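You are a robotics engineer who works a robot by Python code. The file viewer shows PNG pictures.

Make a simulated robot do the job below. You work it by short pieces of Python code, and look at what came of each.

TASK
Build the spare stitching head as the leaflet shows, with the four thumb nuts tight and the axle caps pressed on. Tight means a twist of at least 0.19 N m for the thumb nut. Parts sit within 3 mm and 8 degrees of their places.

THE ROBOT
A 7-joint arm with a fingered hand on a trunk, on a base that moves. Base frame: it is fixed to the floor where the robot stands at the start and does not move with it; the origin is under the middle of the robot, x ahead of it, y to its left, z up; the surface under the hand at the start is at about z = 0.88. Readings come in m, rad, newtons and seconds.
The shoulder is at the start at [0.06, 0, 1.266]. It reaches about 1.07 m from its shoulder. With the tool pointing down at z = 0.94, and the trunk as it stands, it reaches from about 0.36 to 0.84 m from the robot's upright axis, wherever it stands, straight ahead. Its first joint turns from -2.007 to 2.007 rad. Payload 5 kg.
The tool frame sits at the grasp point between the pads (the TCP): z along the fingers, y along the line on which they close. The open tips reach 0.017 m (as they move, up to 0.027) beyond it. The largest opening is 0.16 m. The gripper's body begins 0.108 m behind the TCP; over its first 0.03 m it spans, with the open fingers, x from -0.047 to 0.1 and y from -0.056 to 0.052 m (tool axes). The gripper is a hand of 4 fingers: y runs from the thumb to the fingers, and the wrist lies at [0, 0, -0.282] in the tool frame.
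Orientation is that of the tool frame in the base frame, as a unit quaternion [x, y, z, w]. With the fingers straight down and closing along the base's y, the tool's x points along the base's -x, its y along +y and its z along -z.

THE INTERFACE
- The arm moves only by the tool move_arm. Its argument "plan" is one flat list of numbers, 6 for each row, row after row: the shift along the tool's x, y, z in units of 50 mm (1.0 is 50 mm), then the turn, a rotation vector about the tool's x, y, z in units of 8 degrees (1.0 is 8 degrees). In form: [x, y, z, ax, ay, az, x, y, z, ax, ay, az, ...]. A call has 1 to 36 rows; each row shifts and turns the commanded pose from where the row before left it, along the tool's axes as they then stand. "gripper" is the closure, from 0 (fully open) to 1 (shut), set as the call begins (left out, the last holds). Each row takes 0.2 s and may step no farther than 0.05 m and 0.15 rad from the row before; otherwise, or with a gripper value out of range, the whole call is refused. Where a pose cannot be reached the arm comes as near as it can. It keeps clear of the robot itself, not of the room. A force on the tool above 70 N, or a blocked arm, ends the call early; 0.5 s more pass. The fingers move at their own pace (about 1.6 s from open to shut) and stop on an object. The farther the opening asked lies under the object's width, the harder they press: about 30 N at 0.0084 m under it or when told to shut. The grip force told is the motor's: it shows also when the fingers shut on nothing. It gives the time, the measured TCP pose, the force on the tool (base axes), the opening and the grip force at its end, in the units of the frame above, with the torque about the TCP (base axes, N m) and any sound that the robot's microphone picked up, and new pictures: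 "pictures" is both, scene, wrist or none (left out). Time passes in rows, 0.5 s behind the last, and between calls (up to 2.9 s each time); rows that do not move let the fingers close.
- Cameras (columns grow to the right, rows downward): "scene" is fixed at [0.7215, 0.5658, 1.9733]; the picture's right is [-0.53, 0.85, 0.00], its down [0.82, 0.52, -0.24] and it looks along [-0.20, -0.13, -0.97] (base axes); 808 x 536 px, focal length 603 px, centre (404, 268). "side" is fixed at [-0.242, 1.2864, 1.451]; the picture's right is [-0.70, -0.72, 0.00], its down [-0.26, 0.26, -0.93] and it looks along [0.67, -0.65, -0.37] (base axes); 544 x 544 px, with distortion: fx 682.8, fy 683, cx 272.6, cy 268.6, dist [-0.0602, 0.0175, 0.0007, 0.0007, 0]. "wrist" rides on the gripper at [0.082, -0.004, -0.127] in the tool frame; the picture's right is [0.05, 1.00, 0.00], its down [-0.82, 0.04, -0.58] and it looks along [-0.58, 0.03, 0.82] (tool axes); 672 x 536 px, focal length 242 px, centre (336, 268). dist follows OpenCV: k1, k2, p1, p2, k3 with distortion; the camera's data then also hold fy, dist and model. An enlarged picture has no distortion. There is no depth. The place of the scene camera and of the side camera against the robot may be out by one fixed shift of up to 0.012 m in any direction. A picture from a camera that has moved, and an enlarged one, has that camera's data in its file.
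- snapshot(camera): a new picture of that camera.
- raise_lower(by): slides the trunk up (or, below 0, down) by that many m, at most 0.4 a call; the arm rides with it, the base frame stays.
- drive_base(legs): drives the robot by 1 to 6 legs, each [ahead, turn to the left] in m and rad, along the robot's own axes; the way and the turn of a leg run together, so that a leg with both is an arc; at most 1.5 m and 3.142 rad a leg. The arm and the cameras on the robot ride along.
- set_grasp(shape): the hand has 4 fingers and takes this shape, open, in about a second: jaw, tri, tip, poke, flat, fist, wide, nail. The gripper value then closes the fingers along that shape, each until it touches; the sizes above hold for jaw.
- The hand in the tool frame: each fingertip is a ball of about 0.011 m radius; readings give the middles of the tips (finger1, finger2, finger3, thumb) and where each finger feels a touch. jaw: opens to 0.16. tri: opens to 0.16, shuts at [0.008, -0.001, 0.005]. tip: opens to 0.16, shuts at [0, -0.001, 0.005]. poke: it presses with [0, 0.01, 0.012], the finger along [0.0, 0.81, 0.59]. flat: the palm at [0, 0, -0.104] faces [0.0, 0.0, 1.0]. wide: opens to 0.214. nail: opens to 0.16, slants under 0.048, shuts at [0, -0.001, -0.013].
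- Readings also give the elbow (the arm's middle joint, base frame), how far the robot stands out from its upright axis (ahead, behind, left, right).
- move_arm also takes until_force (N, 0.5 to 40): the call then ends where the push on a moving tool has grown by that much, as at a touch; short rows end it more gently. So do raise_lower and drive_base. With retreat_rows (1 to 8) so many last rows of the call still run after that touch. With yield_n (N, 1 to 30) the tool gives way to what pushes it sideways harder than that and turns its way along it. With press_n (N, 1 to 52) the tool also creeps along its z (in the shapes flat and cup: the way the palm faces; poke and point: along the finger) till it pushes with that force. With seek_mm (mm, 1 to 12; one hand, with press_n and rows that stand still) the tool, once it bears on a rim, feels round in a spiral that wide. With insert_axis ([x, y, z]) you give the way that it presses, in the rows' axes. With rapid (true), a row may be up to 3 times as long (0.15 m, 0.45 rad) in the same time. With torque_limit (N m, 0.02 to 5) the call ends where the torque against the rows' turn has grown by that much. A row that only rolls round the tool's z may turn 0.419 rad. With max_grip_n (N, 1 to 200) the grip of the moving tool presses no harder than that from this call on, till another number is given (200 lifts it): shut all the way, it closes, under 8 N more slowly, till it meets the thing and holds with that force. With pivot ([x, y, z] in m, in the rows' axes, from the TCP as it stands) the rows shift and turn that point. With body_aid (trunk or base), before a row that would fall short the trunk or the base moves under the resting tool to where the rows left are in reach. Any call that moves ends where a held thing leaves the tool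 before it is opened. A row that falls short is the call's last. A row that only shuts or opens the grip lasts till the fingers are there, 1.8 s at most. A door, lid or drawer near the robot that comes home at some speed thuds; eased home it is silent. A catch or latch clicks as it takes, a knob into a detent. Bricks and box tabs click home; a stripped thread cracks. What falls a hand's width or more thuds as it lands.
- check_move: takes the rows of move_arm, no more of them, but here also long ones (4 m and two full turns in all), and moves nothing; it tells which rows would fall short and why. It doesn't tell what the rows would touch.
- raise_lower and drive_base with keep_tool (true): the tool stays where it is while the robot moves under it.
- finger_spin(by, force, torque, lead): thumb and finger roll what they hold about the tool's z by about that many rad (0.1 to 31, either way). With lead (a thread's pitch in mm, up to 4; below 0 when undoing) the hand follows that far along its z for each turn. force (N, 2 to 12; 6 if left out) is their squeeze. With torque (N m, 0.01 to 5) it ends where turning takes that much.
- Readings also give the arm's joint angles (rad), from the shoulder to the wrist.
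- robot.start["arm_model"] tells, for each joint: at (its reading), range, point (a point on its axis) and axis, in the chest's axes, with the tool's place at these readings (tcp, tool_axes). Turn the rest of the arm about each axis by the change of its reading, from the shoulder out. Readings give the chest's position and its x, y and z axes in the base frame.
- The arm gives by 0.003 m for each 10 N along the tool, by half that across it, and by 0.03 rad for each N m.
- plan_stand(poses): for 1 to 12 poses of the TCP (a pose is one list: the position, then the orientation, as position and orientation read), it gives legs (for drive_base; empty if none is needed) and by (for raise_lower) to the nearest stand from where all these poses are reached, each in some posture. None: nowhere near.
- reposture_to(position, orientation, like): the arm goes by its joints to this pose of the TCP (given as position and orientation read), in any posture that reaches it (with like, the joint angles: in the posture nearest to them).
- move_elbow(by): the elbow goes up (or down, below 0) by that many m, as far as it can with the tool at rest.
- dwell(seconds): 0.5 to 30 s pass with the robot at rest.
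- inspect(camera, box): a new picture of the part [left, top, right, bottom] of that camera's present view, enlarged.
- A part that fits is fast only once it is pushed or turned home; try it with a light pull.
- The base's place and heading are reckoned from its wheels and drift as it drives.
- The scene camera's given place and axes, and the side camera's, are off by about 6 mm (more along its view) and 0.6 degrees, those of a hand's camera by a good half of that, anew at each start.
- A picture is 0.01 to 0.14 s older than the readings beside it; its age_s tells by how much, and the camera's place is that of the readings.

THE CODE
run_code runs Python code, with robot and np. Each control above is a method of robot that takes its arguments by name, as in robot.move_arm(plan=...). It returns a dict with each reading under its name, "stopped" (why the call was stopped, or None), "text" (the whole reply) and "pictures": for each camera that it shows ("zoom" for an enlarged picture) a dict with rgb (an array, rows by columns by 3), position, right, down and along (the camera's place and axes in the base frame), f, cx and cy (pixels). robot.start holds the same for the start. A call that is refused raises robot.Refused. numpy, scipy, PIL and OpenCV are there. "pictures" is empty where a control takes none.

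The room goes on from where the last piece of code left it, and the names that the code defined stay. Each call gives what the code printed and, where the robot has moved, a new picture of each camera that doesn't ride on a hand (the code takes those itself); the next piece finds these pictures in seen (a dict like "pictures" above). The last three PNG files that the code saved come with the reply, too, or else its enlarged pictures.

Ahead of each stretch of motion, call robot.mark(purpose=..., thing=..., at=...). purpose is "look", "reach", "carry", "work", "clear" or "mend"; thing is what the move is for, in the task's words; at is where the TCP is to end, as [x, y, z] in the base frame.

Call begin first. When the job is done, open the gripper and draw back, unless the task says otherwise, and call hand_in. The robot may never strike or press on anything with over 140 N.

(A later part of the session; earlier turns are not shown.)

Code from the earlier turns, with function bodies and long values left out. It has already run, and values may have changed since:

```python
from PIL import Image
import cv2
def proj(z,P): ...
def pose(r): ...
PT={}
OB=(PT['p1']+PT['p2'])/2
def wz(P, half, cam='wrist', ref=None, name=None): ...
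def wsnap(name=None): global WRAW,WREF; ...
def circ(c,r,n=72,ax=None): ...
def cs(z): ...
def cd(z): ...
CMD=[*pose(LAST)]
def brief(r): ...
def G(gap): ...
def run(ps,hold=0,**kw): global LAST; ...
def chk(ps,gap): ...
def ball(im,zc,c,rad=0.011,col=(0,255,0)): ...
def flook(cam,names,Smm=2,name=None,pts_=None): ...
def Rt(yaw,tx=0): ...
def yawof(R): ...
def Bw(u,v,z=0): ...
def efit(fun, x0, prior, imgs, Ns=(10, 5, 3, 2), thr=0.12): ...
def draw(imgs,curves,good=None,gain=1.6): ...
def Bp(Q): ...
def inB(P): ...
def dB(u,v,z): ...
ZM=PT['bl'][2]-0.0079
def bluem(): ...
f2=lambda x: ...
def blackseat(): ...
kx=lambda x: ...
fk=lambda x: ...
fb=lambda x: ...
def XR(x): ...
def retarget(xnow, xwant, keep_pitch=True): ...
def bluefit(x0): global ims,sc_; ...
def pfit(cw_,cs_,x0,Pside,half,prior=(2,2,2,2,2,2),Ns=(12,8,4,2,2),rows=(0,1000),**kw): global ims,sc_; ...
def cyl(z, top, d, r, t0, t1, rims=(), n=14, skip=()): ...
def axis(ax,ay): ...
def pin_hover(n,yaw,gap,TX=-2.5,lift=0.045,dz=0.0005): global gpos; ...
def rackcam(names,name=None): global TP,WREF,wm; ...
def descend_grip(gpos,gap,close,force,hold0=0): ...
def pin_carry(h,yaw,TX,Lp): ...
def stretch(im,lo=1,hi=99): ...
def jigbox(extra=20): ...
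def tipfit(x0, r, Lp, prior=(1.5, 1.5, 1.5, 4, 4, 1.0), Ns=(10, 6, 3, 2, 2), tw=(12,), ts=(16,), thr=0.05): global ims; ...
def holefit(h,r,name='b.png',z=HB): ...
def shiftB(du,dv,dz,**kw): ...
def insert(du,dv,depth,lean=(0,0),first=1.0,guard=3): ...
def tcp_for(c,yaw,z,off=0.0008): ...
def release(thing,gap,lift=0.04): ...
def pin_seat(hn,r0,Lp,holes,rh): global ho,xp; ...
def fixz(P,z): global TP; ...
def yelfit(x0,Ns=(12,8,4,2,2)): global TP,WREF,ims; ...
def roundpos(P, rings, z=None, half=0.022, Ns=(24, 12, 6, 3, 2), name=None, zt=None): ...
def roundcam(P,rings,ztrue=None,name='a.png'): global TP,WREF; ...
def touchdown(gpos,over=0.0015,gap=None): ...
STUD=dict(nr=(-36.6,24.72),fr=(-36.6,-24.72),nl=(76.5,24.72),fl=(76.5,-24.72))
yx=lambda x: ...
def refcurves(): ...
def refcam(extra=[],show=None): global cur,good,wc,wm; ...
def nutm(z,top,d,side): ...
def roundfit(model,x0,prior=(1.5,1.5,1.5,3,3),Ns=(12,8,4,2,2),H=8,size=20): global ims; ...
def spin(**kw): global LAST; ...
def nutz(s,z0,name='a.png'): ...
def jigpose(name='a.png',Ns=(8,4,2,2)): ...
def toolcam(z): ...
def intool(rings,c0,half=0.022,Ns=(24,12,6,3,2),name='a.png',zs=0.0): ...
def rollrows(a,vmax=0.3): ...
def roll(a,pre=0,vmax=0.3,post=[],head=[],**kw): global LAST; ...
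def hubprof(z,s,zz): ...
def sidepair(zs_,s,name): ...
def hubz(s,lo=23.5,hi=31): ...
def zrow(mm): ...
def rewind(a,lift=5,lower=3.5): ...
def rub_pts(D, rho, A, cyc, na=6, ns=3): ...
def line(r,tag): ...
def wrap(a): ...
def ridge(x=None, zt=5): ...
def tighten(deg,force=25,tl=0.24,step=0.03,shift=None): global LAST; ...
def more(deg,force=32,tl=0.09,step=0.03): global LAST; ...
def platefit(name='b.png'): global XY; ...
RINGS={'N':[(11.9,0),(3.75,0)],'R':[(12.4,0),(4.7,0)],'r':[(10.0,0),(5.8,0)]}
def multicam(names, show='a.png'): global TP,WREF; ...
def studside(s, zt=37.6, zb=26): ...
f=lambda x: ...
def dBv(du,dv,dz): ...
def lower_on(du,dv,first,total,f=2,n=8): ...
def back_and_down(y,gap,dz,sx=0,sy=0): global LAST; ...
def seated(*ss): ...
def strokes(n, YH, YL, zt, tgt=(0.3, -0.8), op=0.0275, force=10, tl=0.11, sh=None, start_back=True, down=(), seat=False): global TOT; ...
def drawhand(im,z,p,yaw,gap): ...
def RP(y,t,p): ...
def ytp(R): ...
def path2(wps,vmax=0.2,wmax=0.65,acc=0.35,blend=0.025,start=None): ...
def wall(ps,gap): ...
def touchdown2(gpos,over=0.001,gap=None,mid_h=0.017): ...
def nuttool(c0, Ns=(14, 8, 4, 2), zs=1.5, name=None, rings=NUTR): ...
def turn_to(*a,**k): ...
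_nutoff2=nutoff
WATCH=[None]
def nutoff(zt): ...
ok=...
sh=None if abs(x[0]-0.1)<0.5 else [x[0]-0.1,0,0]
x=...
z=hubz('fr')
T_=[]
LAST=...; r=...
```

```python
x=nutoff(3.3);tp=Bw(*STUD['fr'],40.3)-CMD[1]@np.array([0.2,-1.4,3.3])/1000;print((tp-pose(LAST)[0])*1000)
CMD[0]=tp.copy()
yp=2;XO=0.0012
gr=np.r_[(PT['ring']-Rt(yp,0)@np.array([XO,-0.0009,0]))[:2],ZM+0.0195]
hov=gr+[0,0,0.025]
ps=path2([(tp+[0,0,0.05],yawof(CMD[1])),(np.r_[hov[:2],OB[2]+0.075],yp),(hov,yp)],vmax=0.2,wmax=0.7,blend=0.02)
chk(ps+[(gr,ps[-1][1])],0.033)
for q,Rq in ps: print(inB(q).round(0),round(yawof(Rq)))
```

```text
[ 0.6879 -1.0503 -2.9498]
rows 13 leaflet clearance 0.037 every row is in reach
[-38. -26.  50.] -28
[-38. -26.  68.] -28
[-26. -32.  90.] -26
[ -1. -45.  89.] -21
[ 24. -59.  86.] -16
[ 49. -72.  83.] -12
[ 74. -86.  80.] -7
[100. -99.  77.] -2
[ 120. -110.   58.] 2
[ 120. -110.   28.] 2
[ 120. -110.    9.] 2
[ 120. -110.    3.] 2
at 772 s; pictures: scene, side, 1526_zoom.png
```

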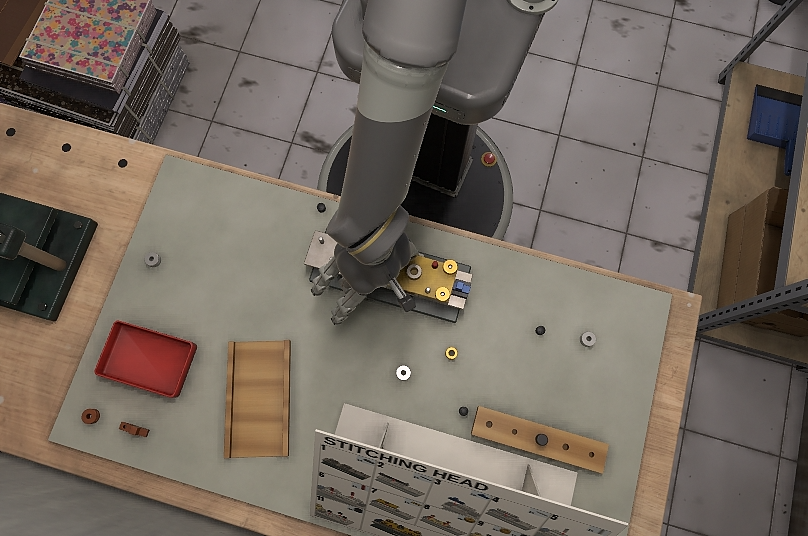

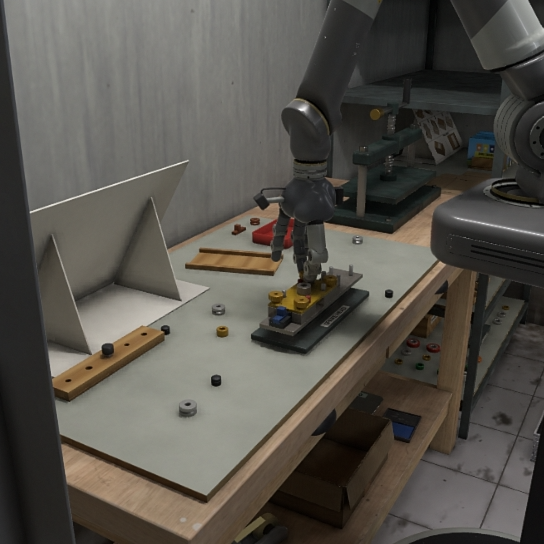

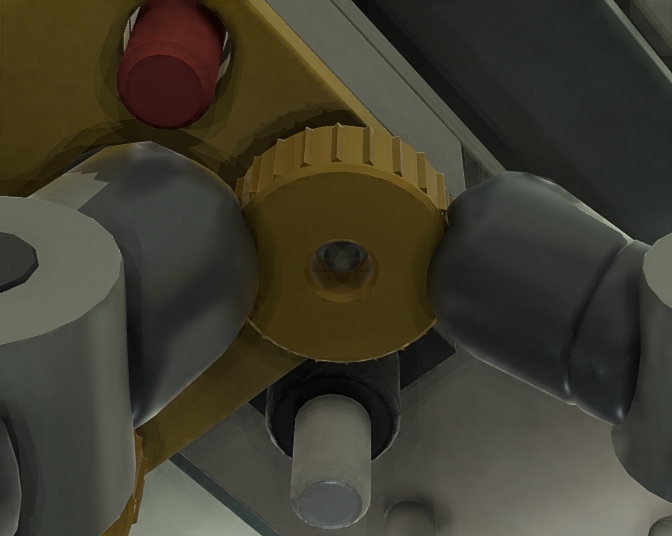

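```python
robot.mark(purpose='reach',thing='brass ring',at=[float(x) for x in gr])
r=run([(CMD[0].copy(),CMD[1].copy())]+ps,gripper=G(0.0295))
multicam(['ring','R2']);Image.fromarray(WRAW['rgb']).save('w.png')
tpm=TP
roundcam(PT['ring'],RINGS['r'],name='b.png')
xp=platefit('c.png')
```

```text
t 776.0 pos [0.5928 0.5799 0.9395] yaw 1.30 tilt [6. 3.] F [0.6, 0.9, 0.5] T [-0.01, -0.01, -0.03] gap 0.0303 grip 0.2 | read-cmd mm [3.5 1.1 4.1] 
  tips [0.001, 0.0248, 0.0056] [0.0004, -0.0272, 0.0043] q [-0.744, 0.696, -0.225, 1.944, 0.129, 0.609, 0.279] chest z 1.269 ["joints allow a turn about the tool's z of: [3.84, -4.189]"]
cam [ 0.32  0.2  -0.55  0.45 -1.26  0.69] sd [0.52 0.54 0.4  2.75 2.62 1.7 ] inl 0.50 
tcp [0.5933 0.5796 0.9397] yaw 1.41 tx -0.41 true-read [ 0.5 -0.3  0.2] true-cmd [4.  0.8 4.3] part in tool [ 0.47 -5.22 35.82]
round: scale 2.06% inl 0.62 tcp [0.5932 0.5785 0.9379] true-cmd [ 4.  -0.3  2.5] part in tool [ 1.56 -5.08 34.02]
plate [19.53 -0.35 -0.15] [0.19 0.05 0.09] 0.43933823529411764
at 776 s; pictures: scene, side, w.png, b.png, c.png
```

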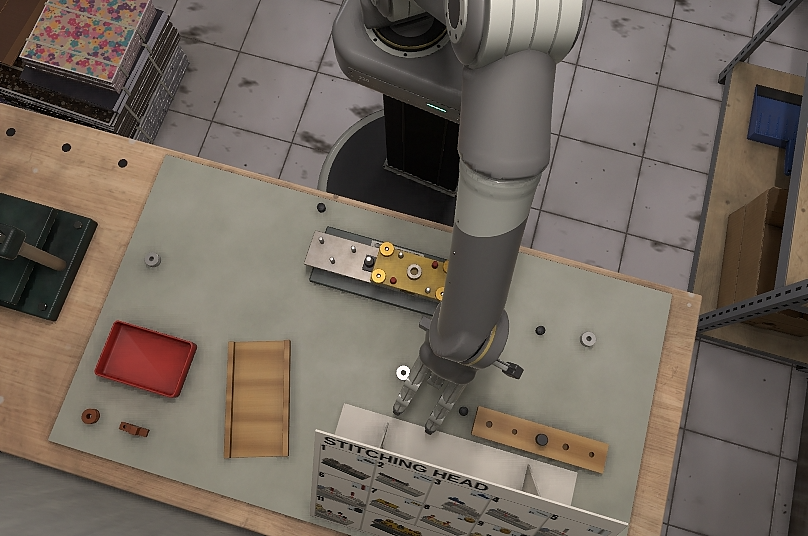

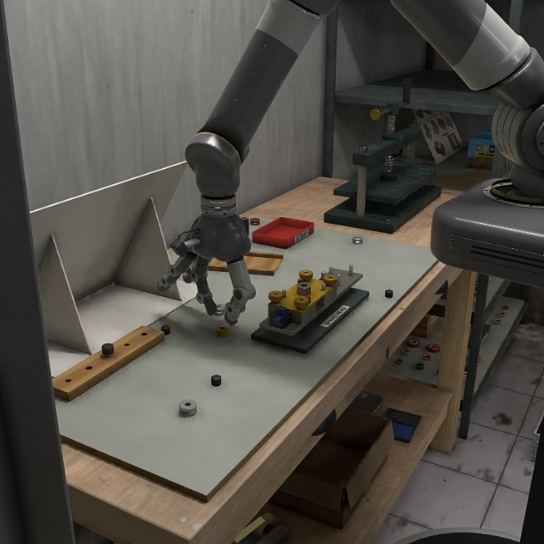

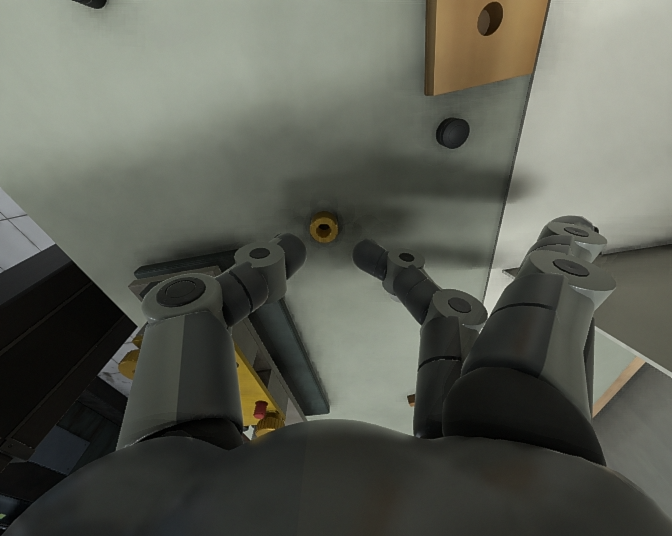

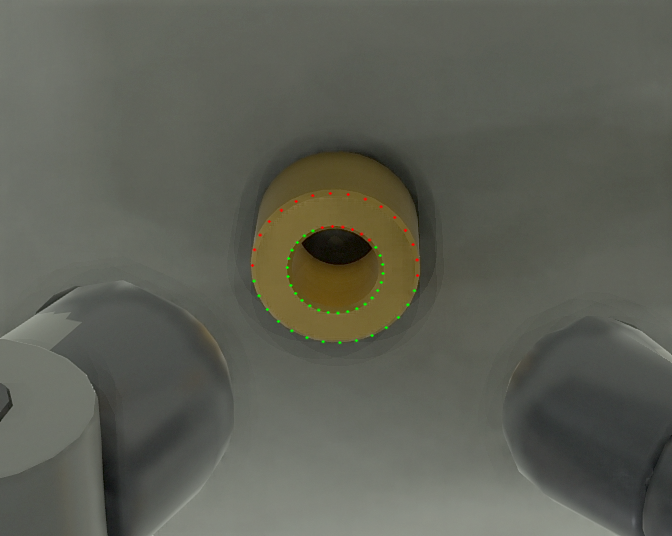

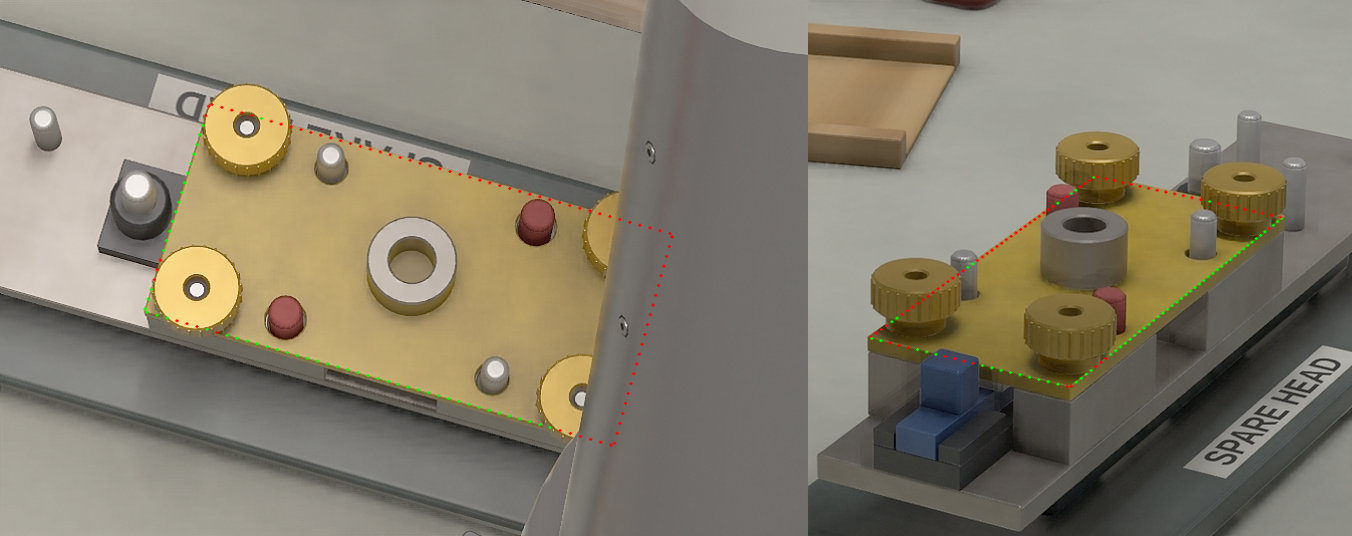

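```python
def postfit(u,v,zt,rad,length,rtop=None,hole=None):
    P=Bw(u,v,zt);ims={0:cs(wz(P,0.01,'scene')),1:cd(wz(P,0.01,'side'))}
    def f(x):
        top=Bw(x[0],x[1],x[2]);o=[]
        for k in(0,1):
            rims=[(0,rtop,'all' if k==0 else 'far')] if rtop else []
            if hole: rims+=[(0,hole,'all')]
            o+=[(k,c) for c in cyl(ims[k],top,axis(0,0),x[3],1.2,length,rims,10)]
        return o
    x,sd,g=efit(f,[u,v,zt,rad],[1,1,0.5,0.3],ims,Ns=(6,4,2,2),thr=0.04);print('post',x.round(2),sd.round(2),'inl %.2f'%g.mean())
    D=draw(ims,f(x),g);o=[]
    for k in(0,1):
        c=proj(ims[k],P).astype(int);o.append(cv2.resize(D[k][max(0,c[1]-60):c[1]+60,c[0]-60:c[0]+60],(300,300),interpolation=cv2.INTER_CUBIC))
    return x,np.vstack(o)
res=[postfit(-62.2,-0.3,36.8,5,10,3.8),postfit(19.5,-0.3,40.1,12.7,13,12.5,6.95),postfit(-155.7,15.2,23,3.8,12,2.6),postfit(-125.8,-14.3,23,3.8,12,2.6),postfit(-96.1,15.2,23,3.8,10,2.6)]
Image.fromarray(np.hstack([r_[1] for r_ in res])).save('b.png')
TP=((tpm[0]+TP[0])/2,TP[1])
r=touchdown2(gr,over=0.0012,gap=0.032)
RINGR=[(0,10.0,'all'),(0,5.8,'all')]
x=nuttool([1.2,-0.9,6.0],name='a.png',rings=RINGR,zs=0.7);print('before grip',x)
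```

```text
post [-61.84  -0.1   36.06   4.86] [0.17 0.17 0.34 0.17] inl 0.52
post [20.12 -0.48 41.13 12.37] [0.09 0.11 0.16 0.13] inl 0.78
post [-156.63   15.21   21.77    3.92] [0.14 0.13 0.31 0.14] inl 0.94
post [-126.61  -14.86   21.94    3.92] [0.13 0.12 0.35 0.13] inl 0.86
post [-96.53  14.9   22.71   3.99] [0.14 0.18 0.49 0.12] inl 0.71
t 778.5 pos [0.5877 0.5797 0.9099] yaw 1.30 tilt [6. 3.] F [0.1, -0.5, 0.5] T [-0.01, 0.02, 0.02] gap 0.0339 grip 0.0 | read-cmd mm [-1.6  0.9  0.7] 
  tips [-0.0003, 0.0274, 0.006] [0.0001, -0.029, 0.0041] q [-0.728, 0.752, -0.201, 1.943, 0.164, 0.543, 0.286] chest z 1.269 ['touch: [-, -, -, [-0.0039, -0.0318, 0.0188]]', "joints allow a turn about the tool's z of: [3.665, -4.189]", "stopped in row 9: the force on the tool changed by as much as was asked; the commanded pose now lies on the row's line, as far along as the tool got"]
STOPPED: stopped in row 9: the force on the tool changed by as much as was asked; the commanded pose now lies on the row's line, as far along as the tool got
before grip [ 1.2123 -1.1728  6.2539]
at 778 s; pictures: scene, side, b.png, a.png
```

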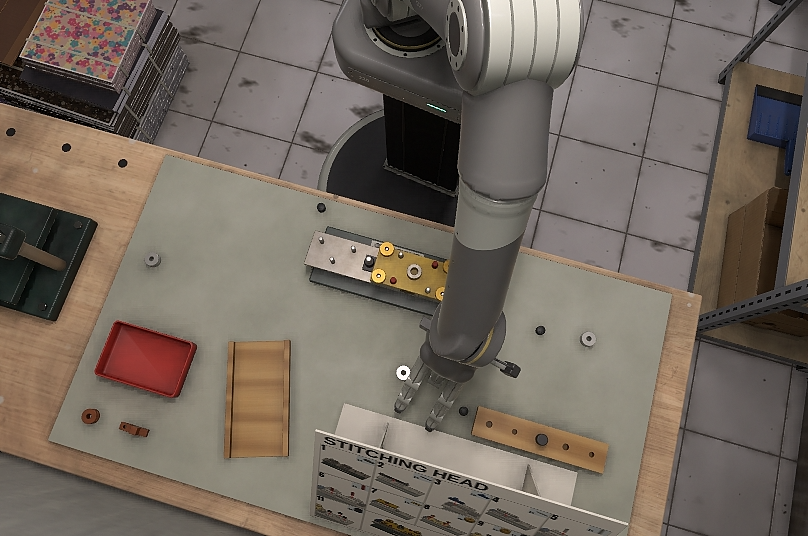

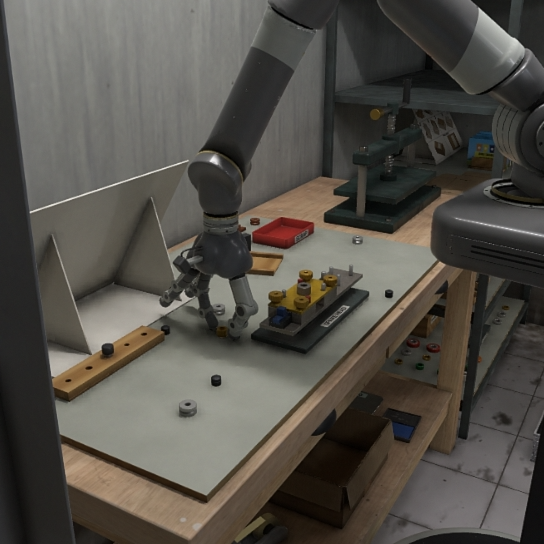

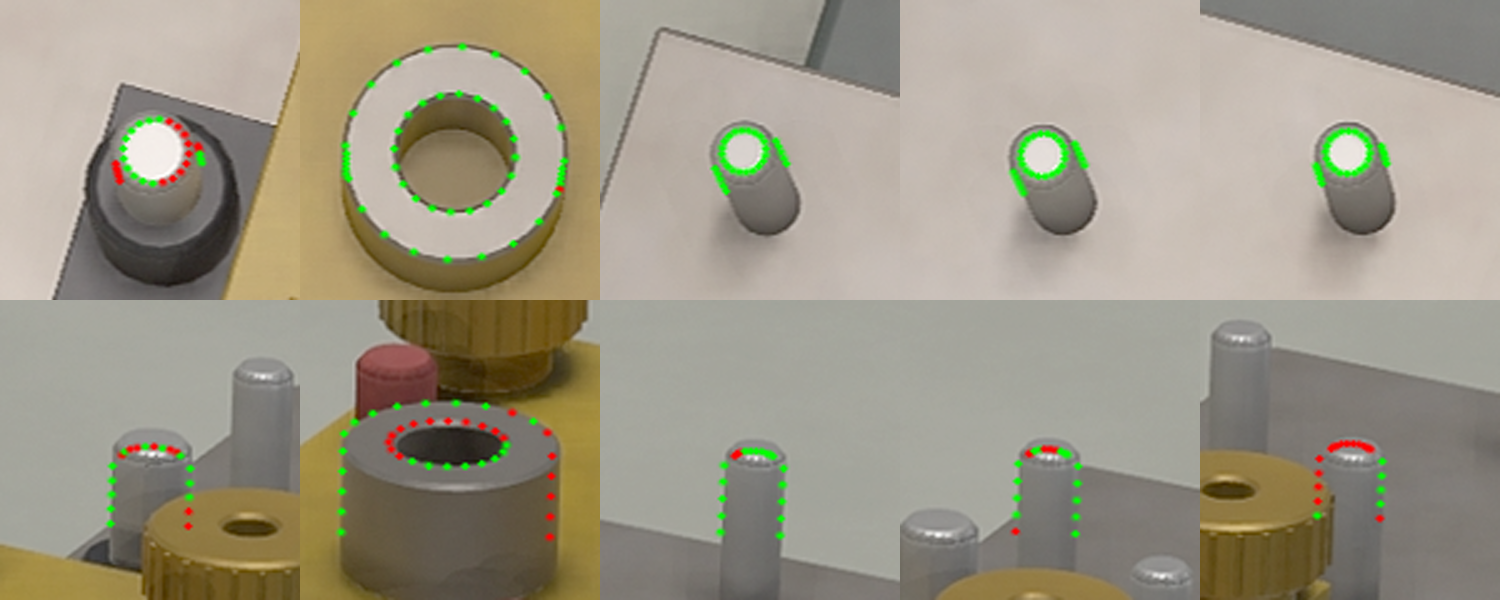

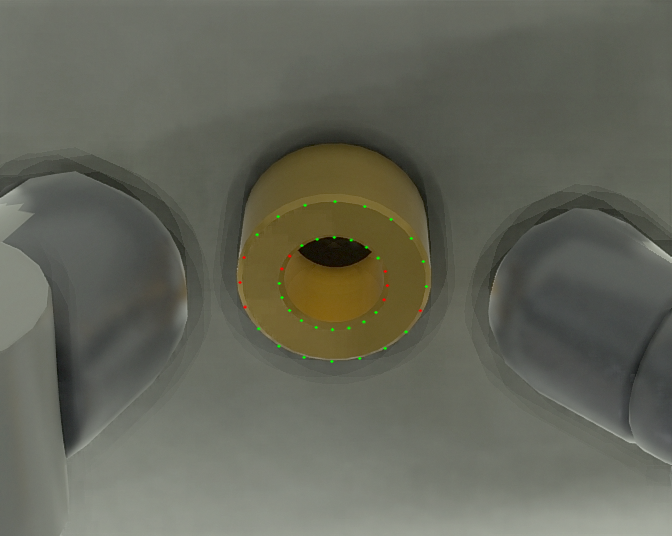

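```python
r=run([],hold=1,gripper=G(0.012),max_grip_n=8)
xt=nuttool([1.3,-1.0,6.2],name='a.png',rings=RINGR,zs=0.7);print(xt,r['fingertips'])
POST=(-61.9,-0.15);AX={1:(-156.2,15.2),2:(-126.3,-14.6),3:(-96.3,15.0)};BOSS=(19.9,-0.45)
wz(PT['ring'],0.02,'side',name='b.png');wsnap('w.png')
```

```text
t 780.5 pos [0.5875 0.5796 0.9098] yaw 1.30 tilt [6. 3.] F [-0.1, -1.2, 2.6] T [0.0, 0.05, 0.0] gap 0.0198 grip 7.7 | read-cmd mm [-0.2 -0.1 -0.1] 
  tips [-0.0005, 0.0176, 0.0049] [0.0, -0.0204, 0.0038] q [-0.728, 0.752, -0.201, 1.944, 0.166, 0.541, 0.286] chest z 1.269 ['mean force: [-0.25, -0.42, 1.11]', 'touch: [-, [0.0016, 0.01, 0.0064], -, [0.0029, -0.0106, 0.0063]]', "joints allow a turn about the tool's z of: [3.665, -4.189]"]
[ 1.3067 -1.2683  6.4409] [[0.0297, 0.1024, 0.0012], [-0.0005, 0.0176, 0.0049], [-0.0296, 0.0958, 0.004], [0.0, -0.0204, 0.0038]]
at 781 s; pictures: scene, side, a.png, b.png, w.png
```

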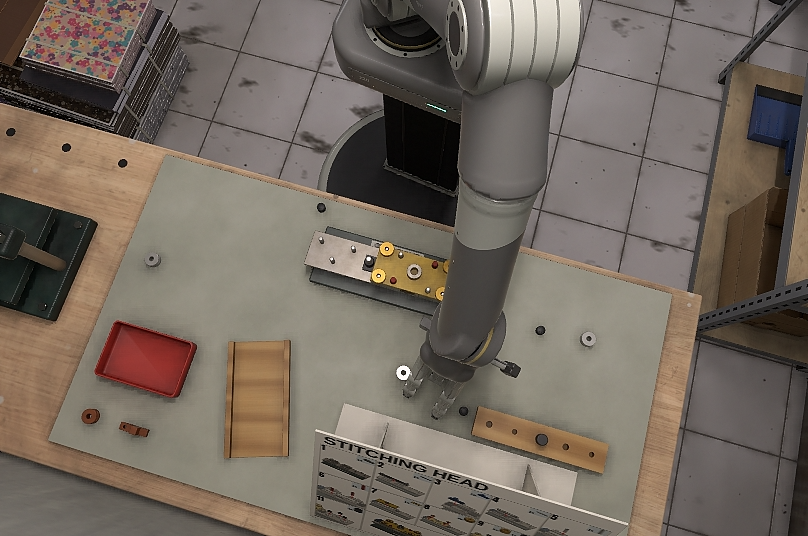

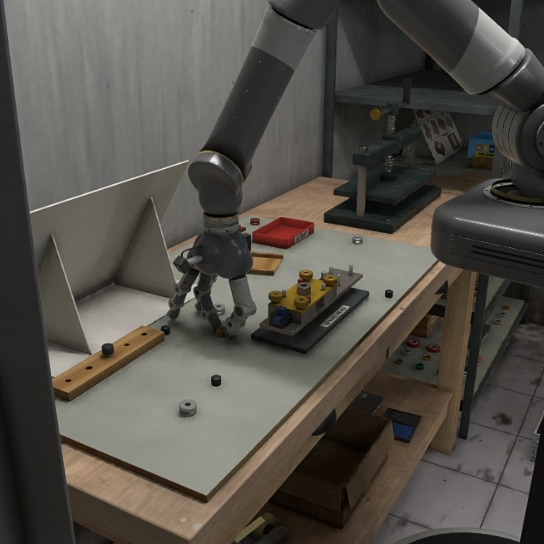

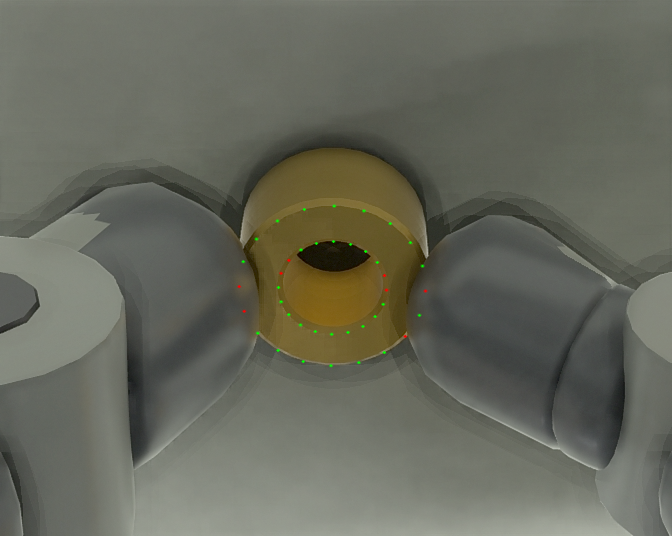

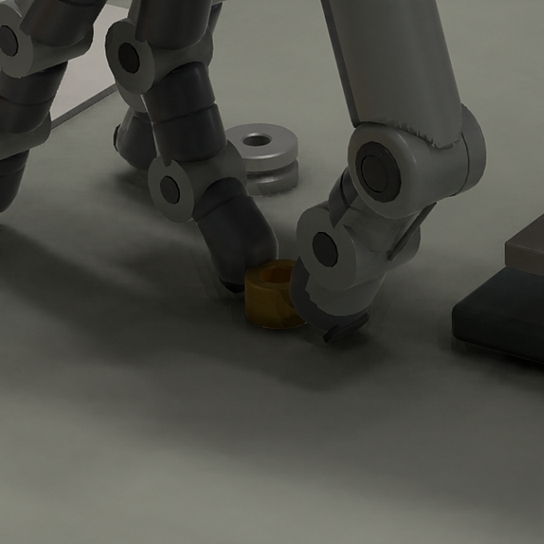

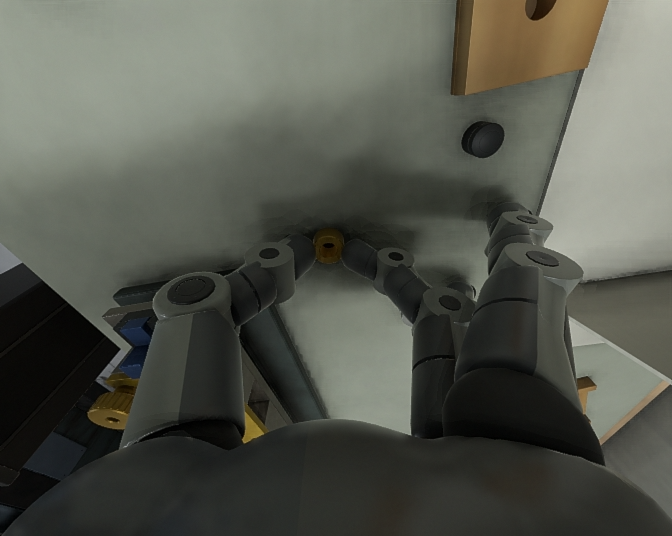

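```python
yw=15.7
hov=Bw(*POST,56.5)-Rt(yw,0)@xt/1000
CMD[0]=gr+[0,0,-0.0008];p0=CMD[0].copy()
ps=path2([(p0+[0,0,0.07],yp),(np.r_[p0[:2]*0.55+hov[:2]*0.45,OB[2]+0.088],yw),(np.r_[hov[:2],OB[2]+0.088],yw),(hov,yw)],vmax=0.18,wmax=0.7,blend=0.02)
chk(ps+[(hov-[0,0,0.025],ps[-1][1])],0.02)
robot.mark(purpose='carry',thing='brass ring',at=[float(x) for x in hov-[0,0,0.023]])
r=run(ps)
def seated(*ss): return [circ(Bw(*STUD[s],40.06 if s[1]=='l' else 40.2),r_,n) for s in ss for r_,n in((0.0119,120),(0.00375,60))]
def bossc(): return [circ(Bw(*BOSS,40.6),0.0125,120),circ(Bw(*BOSS,40.6),0.00695,60)]
refcam(extra=seated('nl','fl','nr','fr'),show='c.png')
xt2=nuttool(xt,Ns=(8,4,2),zs=0.5,rings=RINGR,name='b.png');print('in tool',xt2)
def ringm(z,top,d,side):
    if side: return cyl(z,top,d,10.15,1.0,11.5,[(0,9.8,'far'),(0,5.8,'all'),(12.3,10.0,'nearm')],10)
    return cyl(z,top,d,0,0,0,[(0.3,10.05,'farm'),(0.3,10.05,'nearm'),(0,5.8,'all'),(12.2,10.05,'nearm')])
x0=np.r_[inB(TP[0]+TP[1]@xt2/1000),0,0];print(x0)
xn=roundfit(ringm,x0,prior=(1,1,1,2.5,2.5),Ns=(8,5,3,2,2))
```

```text
rows 13 leaflet clearance 0.038 every row is in reach
t 781.7 pos [0.5888 0.5813 0.9375] yaw 1.30 tilt [6. 3.] F [0.5, 0.3, 0.1] T [-0.03, 0.06, -0.02] gap 0.0095 grip 7.1 | read-cmd mm [ 56.4 207.6 -58. ] 
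  tips [-0.0004, 0.0094, 0.0038] [0.0003, -0.015, 0.0027] q [-0.744, 0.693, -0.218, 1.957, 0.133, 0.592, 0.29] chest z 1.27 ["joints allow a turn about the tool's z of: [3.84, -4.189]", 'stopped in row 4: the held thing left the tool; the commanded pose is now the measured one']
STOPPED: stopped in row 4: the held thing left the tool; the commanded pose is now the measured one
cam [-1.89  1.5   2.49  1.26 -3.37 -3.93] sd [0.51 0.45 0.55 1.97 2.13 1.47] inl 126/1154
true tcp B [ 119.63 -108.43    3.19] yaw 1.19 tx -0.65 pitch 0.15 true-read [-1.  -3.1 -1.8] true-cmd [-1.  -3.1 -1.8]
in tool [ 2.7341 -0.9901  6.4768]
[ 122.5193 -108.2036   -3.2913    0.        0.    ]
ROUND top [ 123.08 -108.33   -3.25    0.59   -1.31] [0.2  0.14 0.32 1.   1.47] inl 0.36
at 782 s; pictures: scene, side, c.png, b.png, a.png
```

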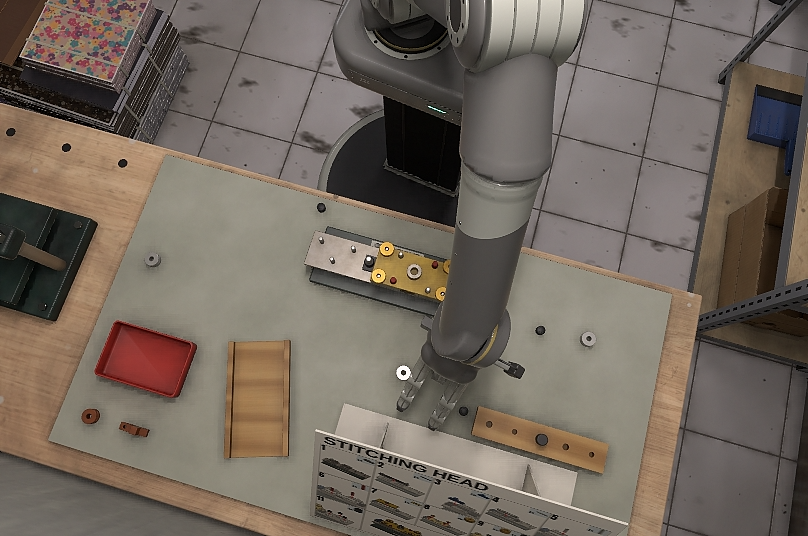

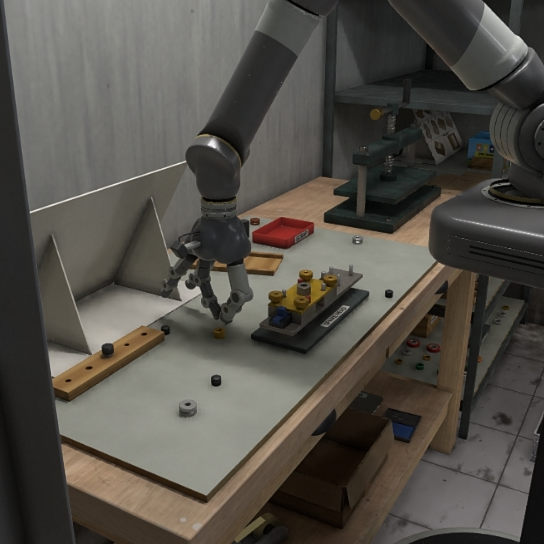

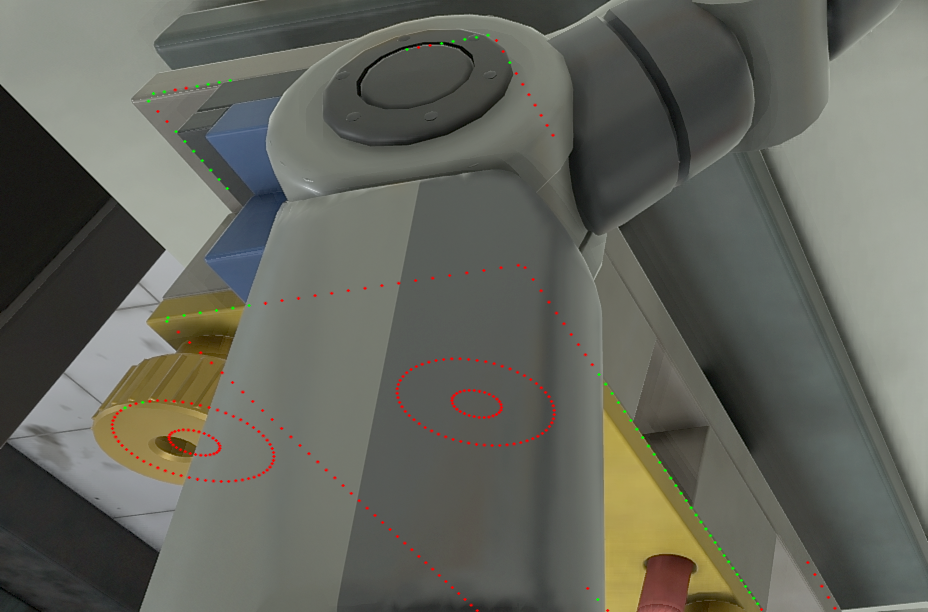

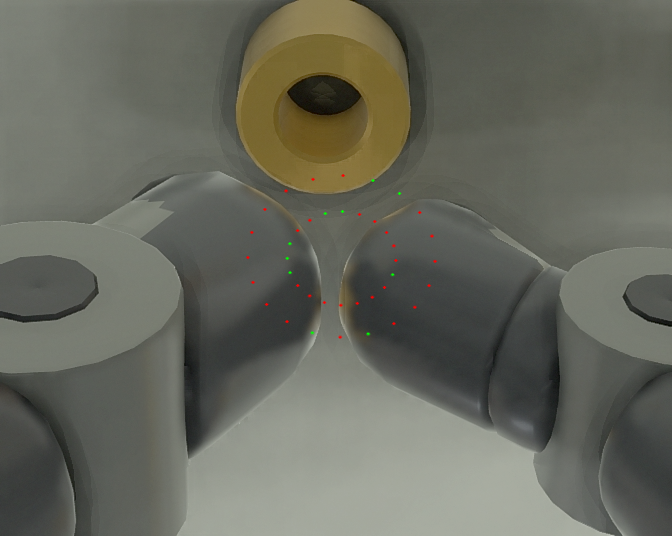

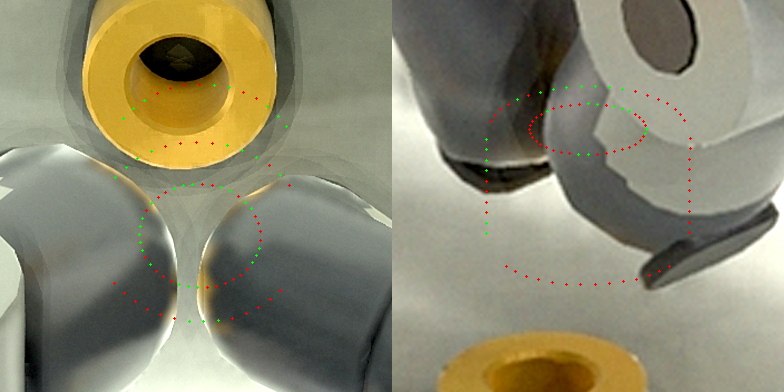

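```python
wsnap();z=cd(wz(PT['ring'],0.02,'side'))
f=lambda x:[(0,c) for c in ringm(z,PT['ring']+[x[0]/1000,x[1]/1000,0],axis(0,0),1)]
best=max([efit(f,[dx,dy],[5,5],{0:z},Ns=(12,8,4,2),thr=0.04) for dx in(-4,0,4) for dy in(0,5,10)],key=lambda t:t[2].mean());print(best[0],best[1],best[2].mean())
Image.fromarray(draw({0:z},f(best[0]),best[2])[0]).save('a.png')
P2=PT['ring']+[best[0][0]/1000,best[0][1]/1000,0]
c,k,inl,zc=roundpos(P2,RINGS['r'],name='b.png');print(P2,c,k,inl)
o=flook('scene',['R2','K1'])
```

```text
[-0.973  7.943] [0.1848 0.1663] 0.8617021276595744
[0.5874 0.5879 0.9038] [0.5853 0.5875 0.9038] 2.353883382166892 0.5916666666666667
R2 [0.8 0.4] s1.99 k1.04 | K1 [0.6 0.8] s1.20 k1.02 |
at 782 s; pictures: a.png, b.png
```

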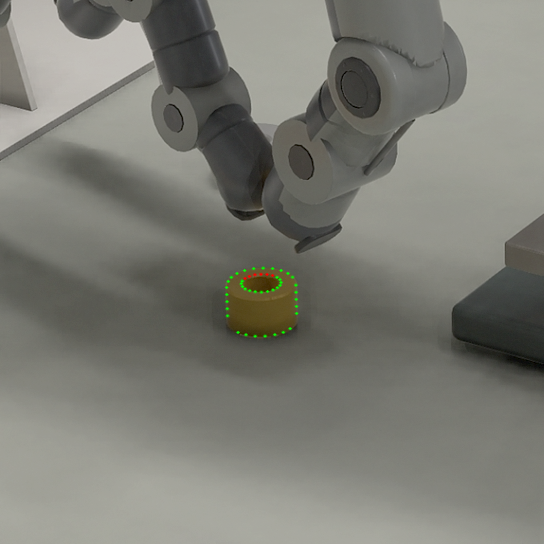

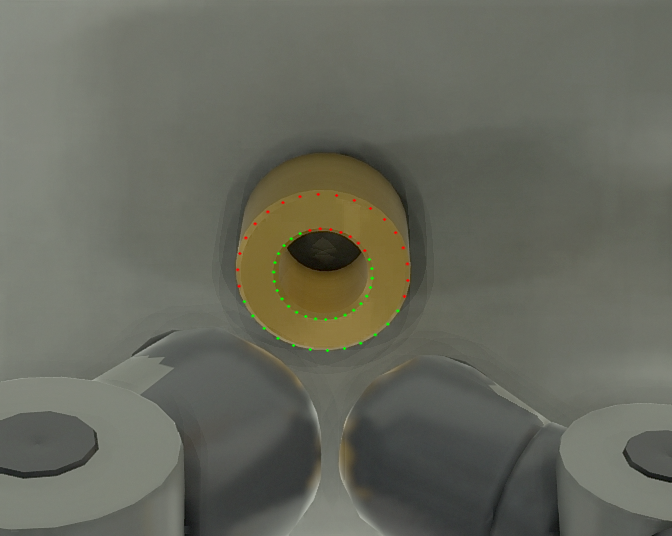

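```python
PT['ring']=np.array([0.5864,0.5877,0.9036])
CMD[0]=pose(LAST)[0]+[0.0005,-0.0008,-0.0007];CMD[1]=Rt(2,0)
hov=np.r_[(PT['ring']+Rt(2,0)[:,1]*0.001)[:2],0.943]
robot.mark(purpose='mend',thing='brass ring',at=[float(x) for x in np.r_[hov[:2],ZM+0.004]])
r=run(path2([(hov,2)],vmax=0.05))
r=robot.set_grasp(shape='nail');LAST=r;brief(r)
r=run(path2([(hov-[0,0,0.006],2)],vmax=0.02),hold=5,gripper=G(0.031));print(r['fingertips'])
wsnap('w.png');wz(PT['ring']+[0,0,0.02],0.02,'side',name='a.png');wz(PT['ring']+[0,0,0.015],0.045,name='b.png')
```

```text
t 782.5 pos [0.5857 0.587  0.9435] yaw 1.46 tilt [10.  4.] F [-0.4, 0.4, -0.2] T [-0.03, 0.02, 0.01] gap 0.0121 grip 0.0 | read-cmd mm [-1.7 -0.7  0.5] 
  tips [-0.0001, 0.0163, 0.0067] [-0.0006, -0.0177, 0.004] q [-0.761, 0.684, -0.225, 1.95, 0.124, 0.611, 0.302] chest z 1.2697 ["joints allow a turn about the tool's z of: [3.84, -4.189]"]
t 783.4 pos [0.5858 0.5865 0.9433] yaw 1.22 tilt [8. 6.] F [-0.4, 0.5, 0.1] T [-0.03, 0.01, -0.01] gap 0.1593 grip 0.1 | read-cmd mm [-1.6 -1.2  0.3] 
  tips [0.0004, 0.0865, 0.0082] [0.0, -0.0873, 0.0062] q [-0.761, 0.686, -0.223, 1.95, 0.124, 0.611, 0.3] chest z 1.2697 []
t 785.3 pos [0.585  0.5864 0.9371] yaw 1.22 tilt [8. 6.] F [-1.4, -0.7, 0.2] T [0.04, 0.03, -0.05] gap 0.0488 grip 0.0 | read-cmd mm [-2.4 -1.3  0.1] 
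  tips [-0.0004, 0.0285, -0.0119] [-0.0002, -0.0442, -0.0021] q [-0.756, 0.698, -0.218, 1.948, 0.131, 0.597, 0.302] chest z 1.2697 ['mean force: [0.35, -0.05, -0.13]', "joints allow a turn about the tool's z of: [3.84, -4.189]"]
[[0.0298, 0.1238, -0.0136], [-0.0004, 0.0285, -0.0119], [-0.0299, 0.125, -0.015], [-0.0002, -0.0442, -0.0021]]
at 786 s; pictures: scene, side, w.png, a.png, b.png
```

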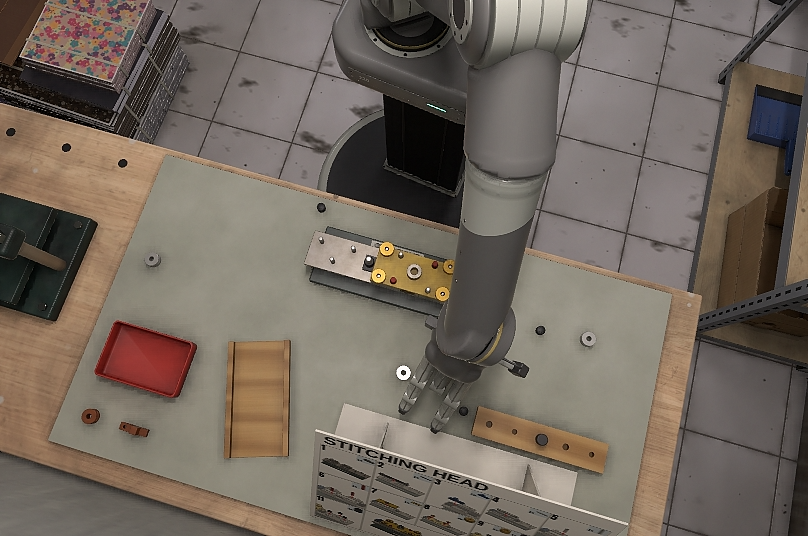

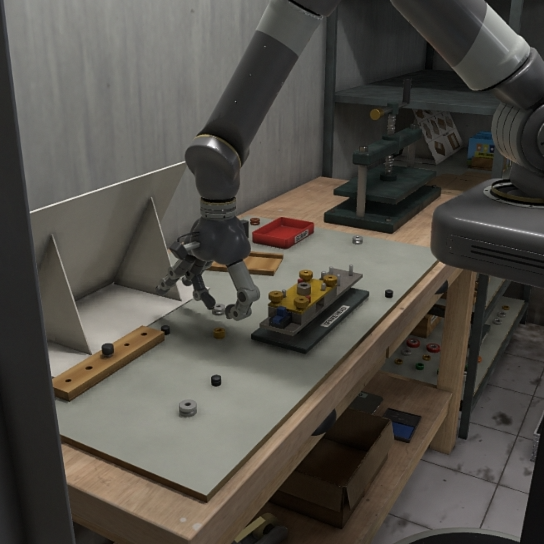

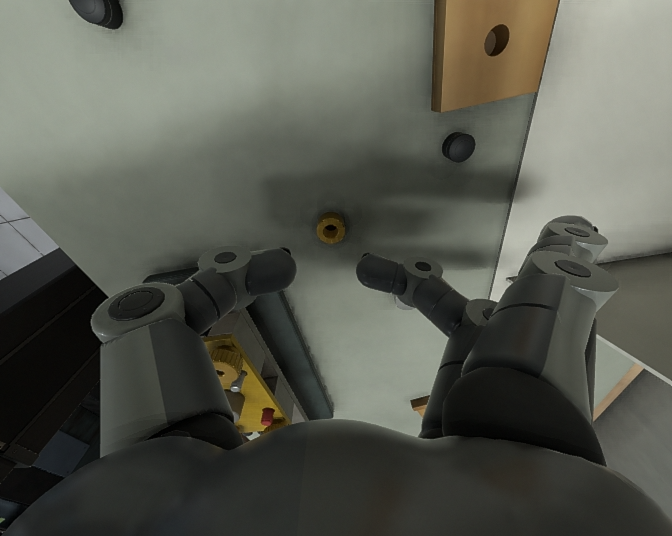

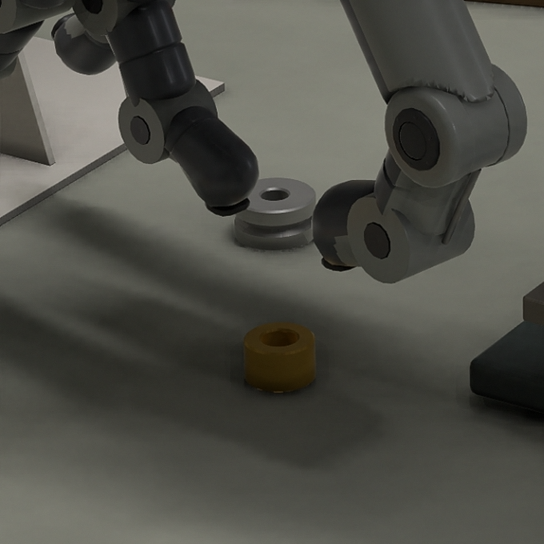

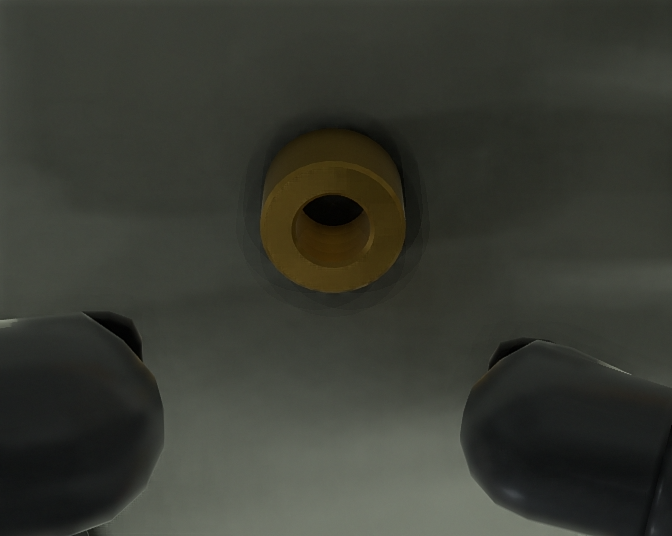

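```python
r=robot.dwell(seconds=0.5);LAST=r;brief(r)
wsnap('w.png')
p,R=pose(r)
z=cd(wz(PT['ring']+[0,0,0.035],0.02,'side'));im=stretch(z['rgb'])
for k in(1,3): ball(im,z,p+R@np.array(r['fingertips'][k]))
Image.fromarray(im).save('a.png')
z=toolcam(wz(p+R@np.array([0,0,-0.005]),0.06));im=stretch(z['rgb'])
for k in(1,3): ball(im,z,np.array(r['fingertips'][k]))
Image.fromarray(im).save('b.png')
```

```text
t 786.3 pos [0.585  0.5864 0.9371] yaw 1.22 tilt [8. 6.] F [-0.6, -0.1, 0.5] T [0.0, 0.01, -0.03] gap 0.0324 grip 0.0 | read-cmd mm [-2.4 -1.3  0.1] 
  tips [-0.0004, 0.0261, -0.0117] [0.0002, -0.0276, -0.0138] q [-0.756, 0.698, -0.218, 1.948, 0.131, 0.597, 0.302] chest z 1.2697 ['mean force: [0.17, 0.24, -0.48]']
at 786 s; pictures: scene, side, w.png, a.png, b.png
```

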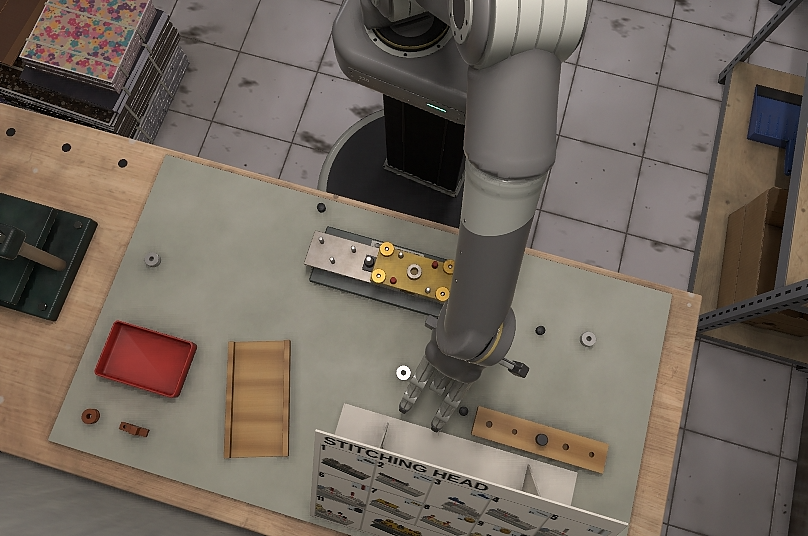

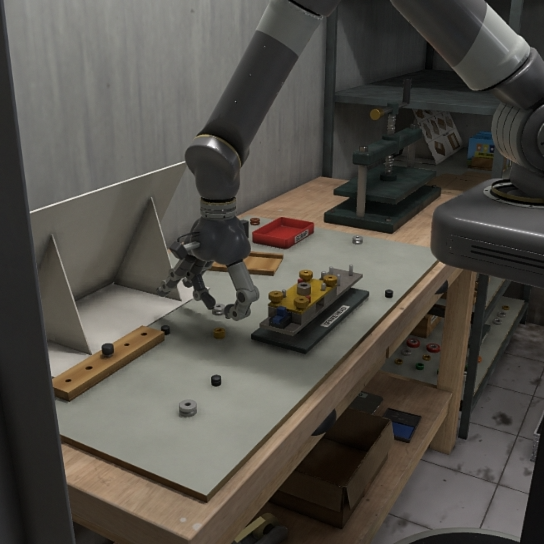

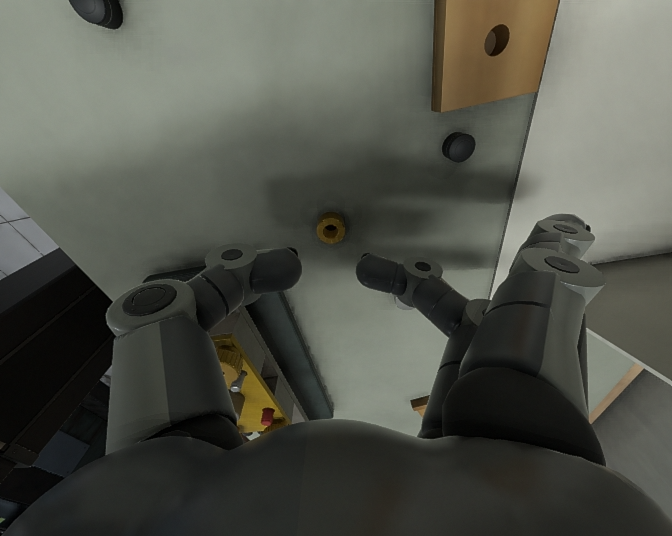

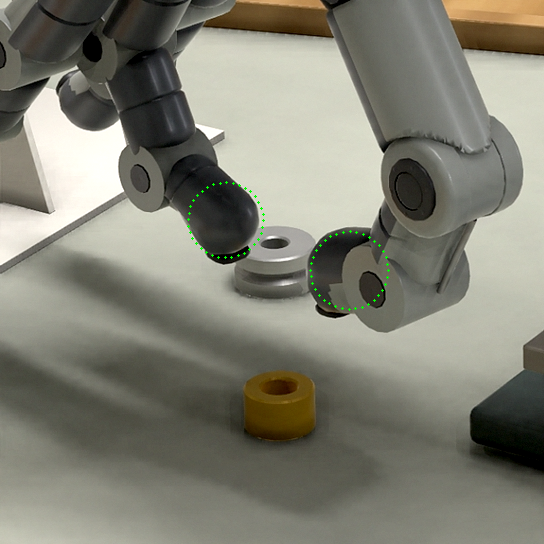

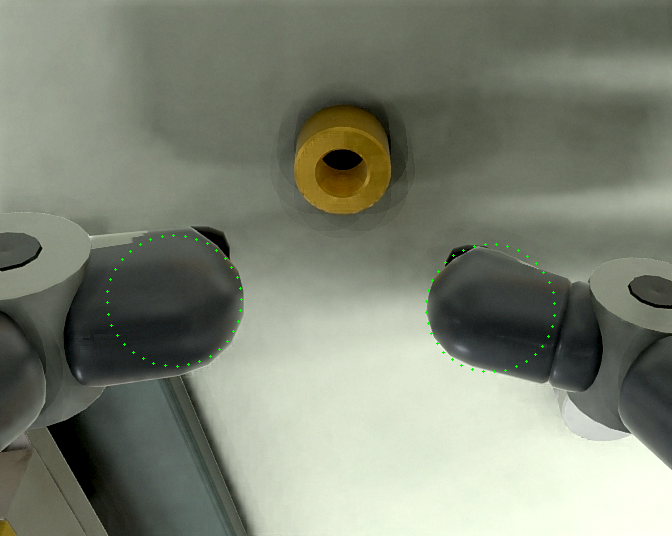

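```python
roundcam(PT['ring'],RINGS['r'],ztrue=pose(LAST)[0][2]-0.001,name=None)
gr=np.r_[(PT['ring']-Rt(2,0)@np.array([0,-0.0008,0]))[:2],ZM+0.0005]
robot.mark(purpose='mend',thing='brass ring',at=[float(x) for x in gr])
def touchdown2(gpos,over=0.001,gap=None,mid_h=0.017,f=2,**kw):
    o=ytp(CMD[1]);CMD[0]=TP[0].copy()
    mid=np.r_[gpos[:2],gpos[2]+min(mid_h,0.7*(CMD[0][2]-gpos[2]))]
    if gap is not None: kw['gripper']=G(gap)
    ps=path2([(mid,*o),(gpos+[0,0,0.002],*o)],vmax=0.025,blend=0.003);n=int(np.ceil((0.002+over)/0.0012));ps+=[(gpos+[0,0,0.002-k*(0.002+over)/n],ps[-1][1]) for k in range(1,n+1)]
    return run(ps,until_force=f,**kw)
r=touchdown2(gr,over=0.003,f=3)
x=nuttool([0,-0.8,-12.3],name='a.png',rings=RINGR,zs=1.5);print('before grip',x)
wsnap('w.png');wz(PT['ring']+[0,0,0.005],0.02,'side',name='b.png')
```

```text
round: scale 0.60% inl 0.72 tcp [0.5861 0.5858 0.9361] true-cmd [-1.3 -1.9 -0.9] part in tool [ 1.69  0.05 32.51]
t 790.1 pos [0.5879 0.5885 0.891 ] yaw 1.22 tilt [7. 4.] F [0.1, 0.0, 1.5] T [-0.03, 0.05, -0.01] gap 0.0319 grip 0.0 | read-cmd mm [0.7 0.8 2.6] 
  tips [-0.0004, 0.0261, -0.0117] [0.0002, -0.0276, -0.0138] q [-0.726, 0.803, -0.182, 1.916, 0.178, 0.51, 0.305] chest z 1.2697 ['touch: [-, -, -, [0.0001, -0.0283, -0.0016]]', "joints allow a turn about the tool's z of: [3.665, -4.189]", "stopped in row 14: the force on the tool changed by as much as was asked; the commanded pose now lies on the row's line, as far along as the tool got"]
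STOPPED: stopped in row 14: the force on the tool changed by as much as was asked; the commanded pose now lies on the row's line, as far along as the tool got
before grip [ -0.4617  -1.24   -12.7774]
at 790 s; pictures: scene, side, a.png, w.png, b.png
```

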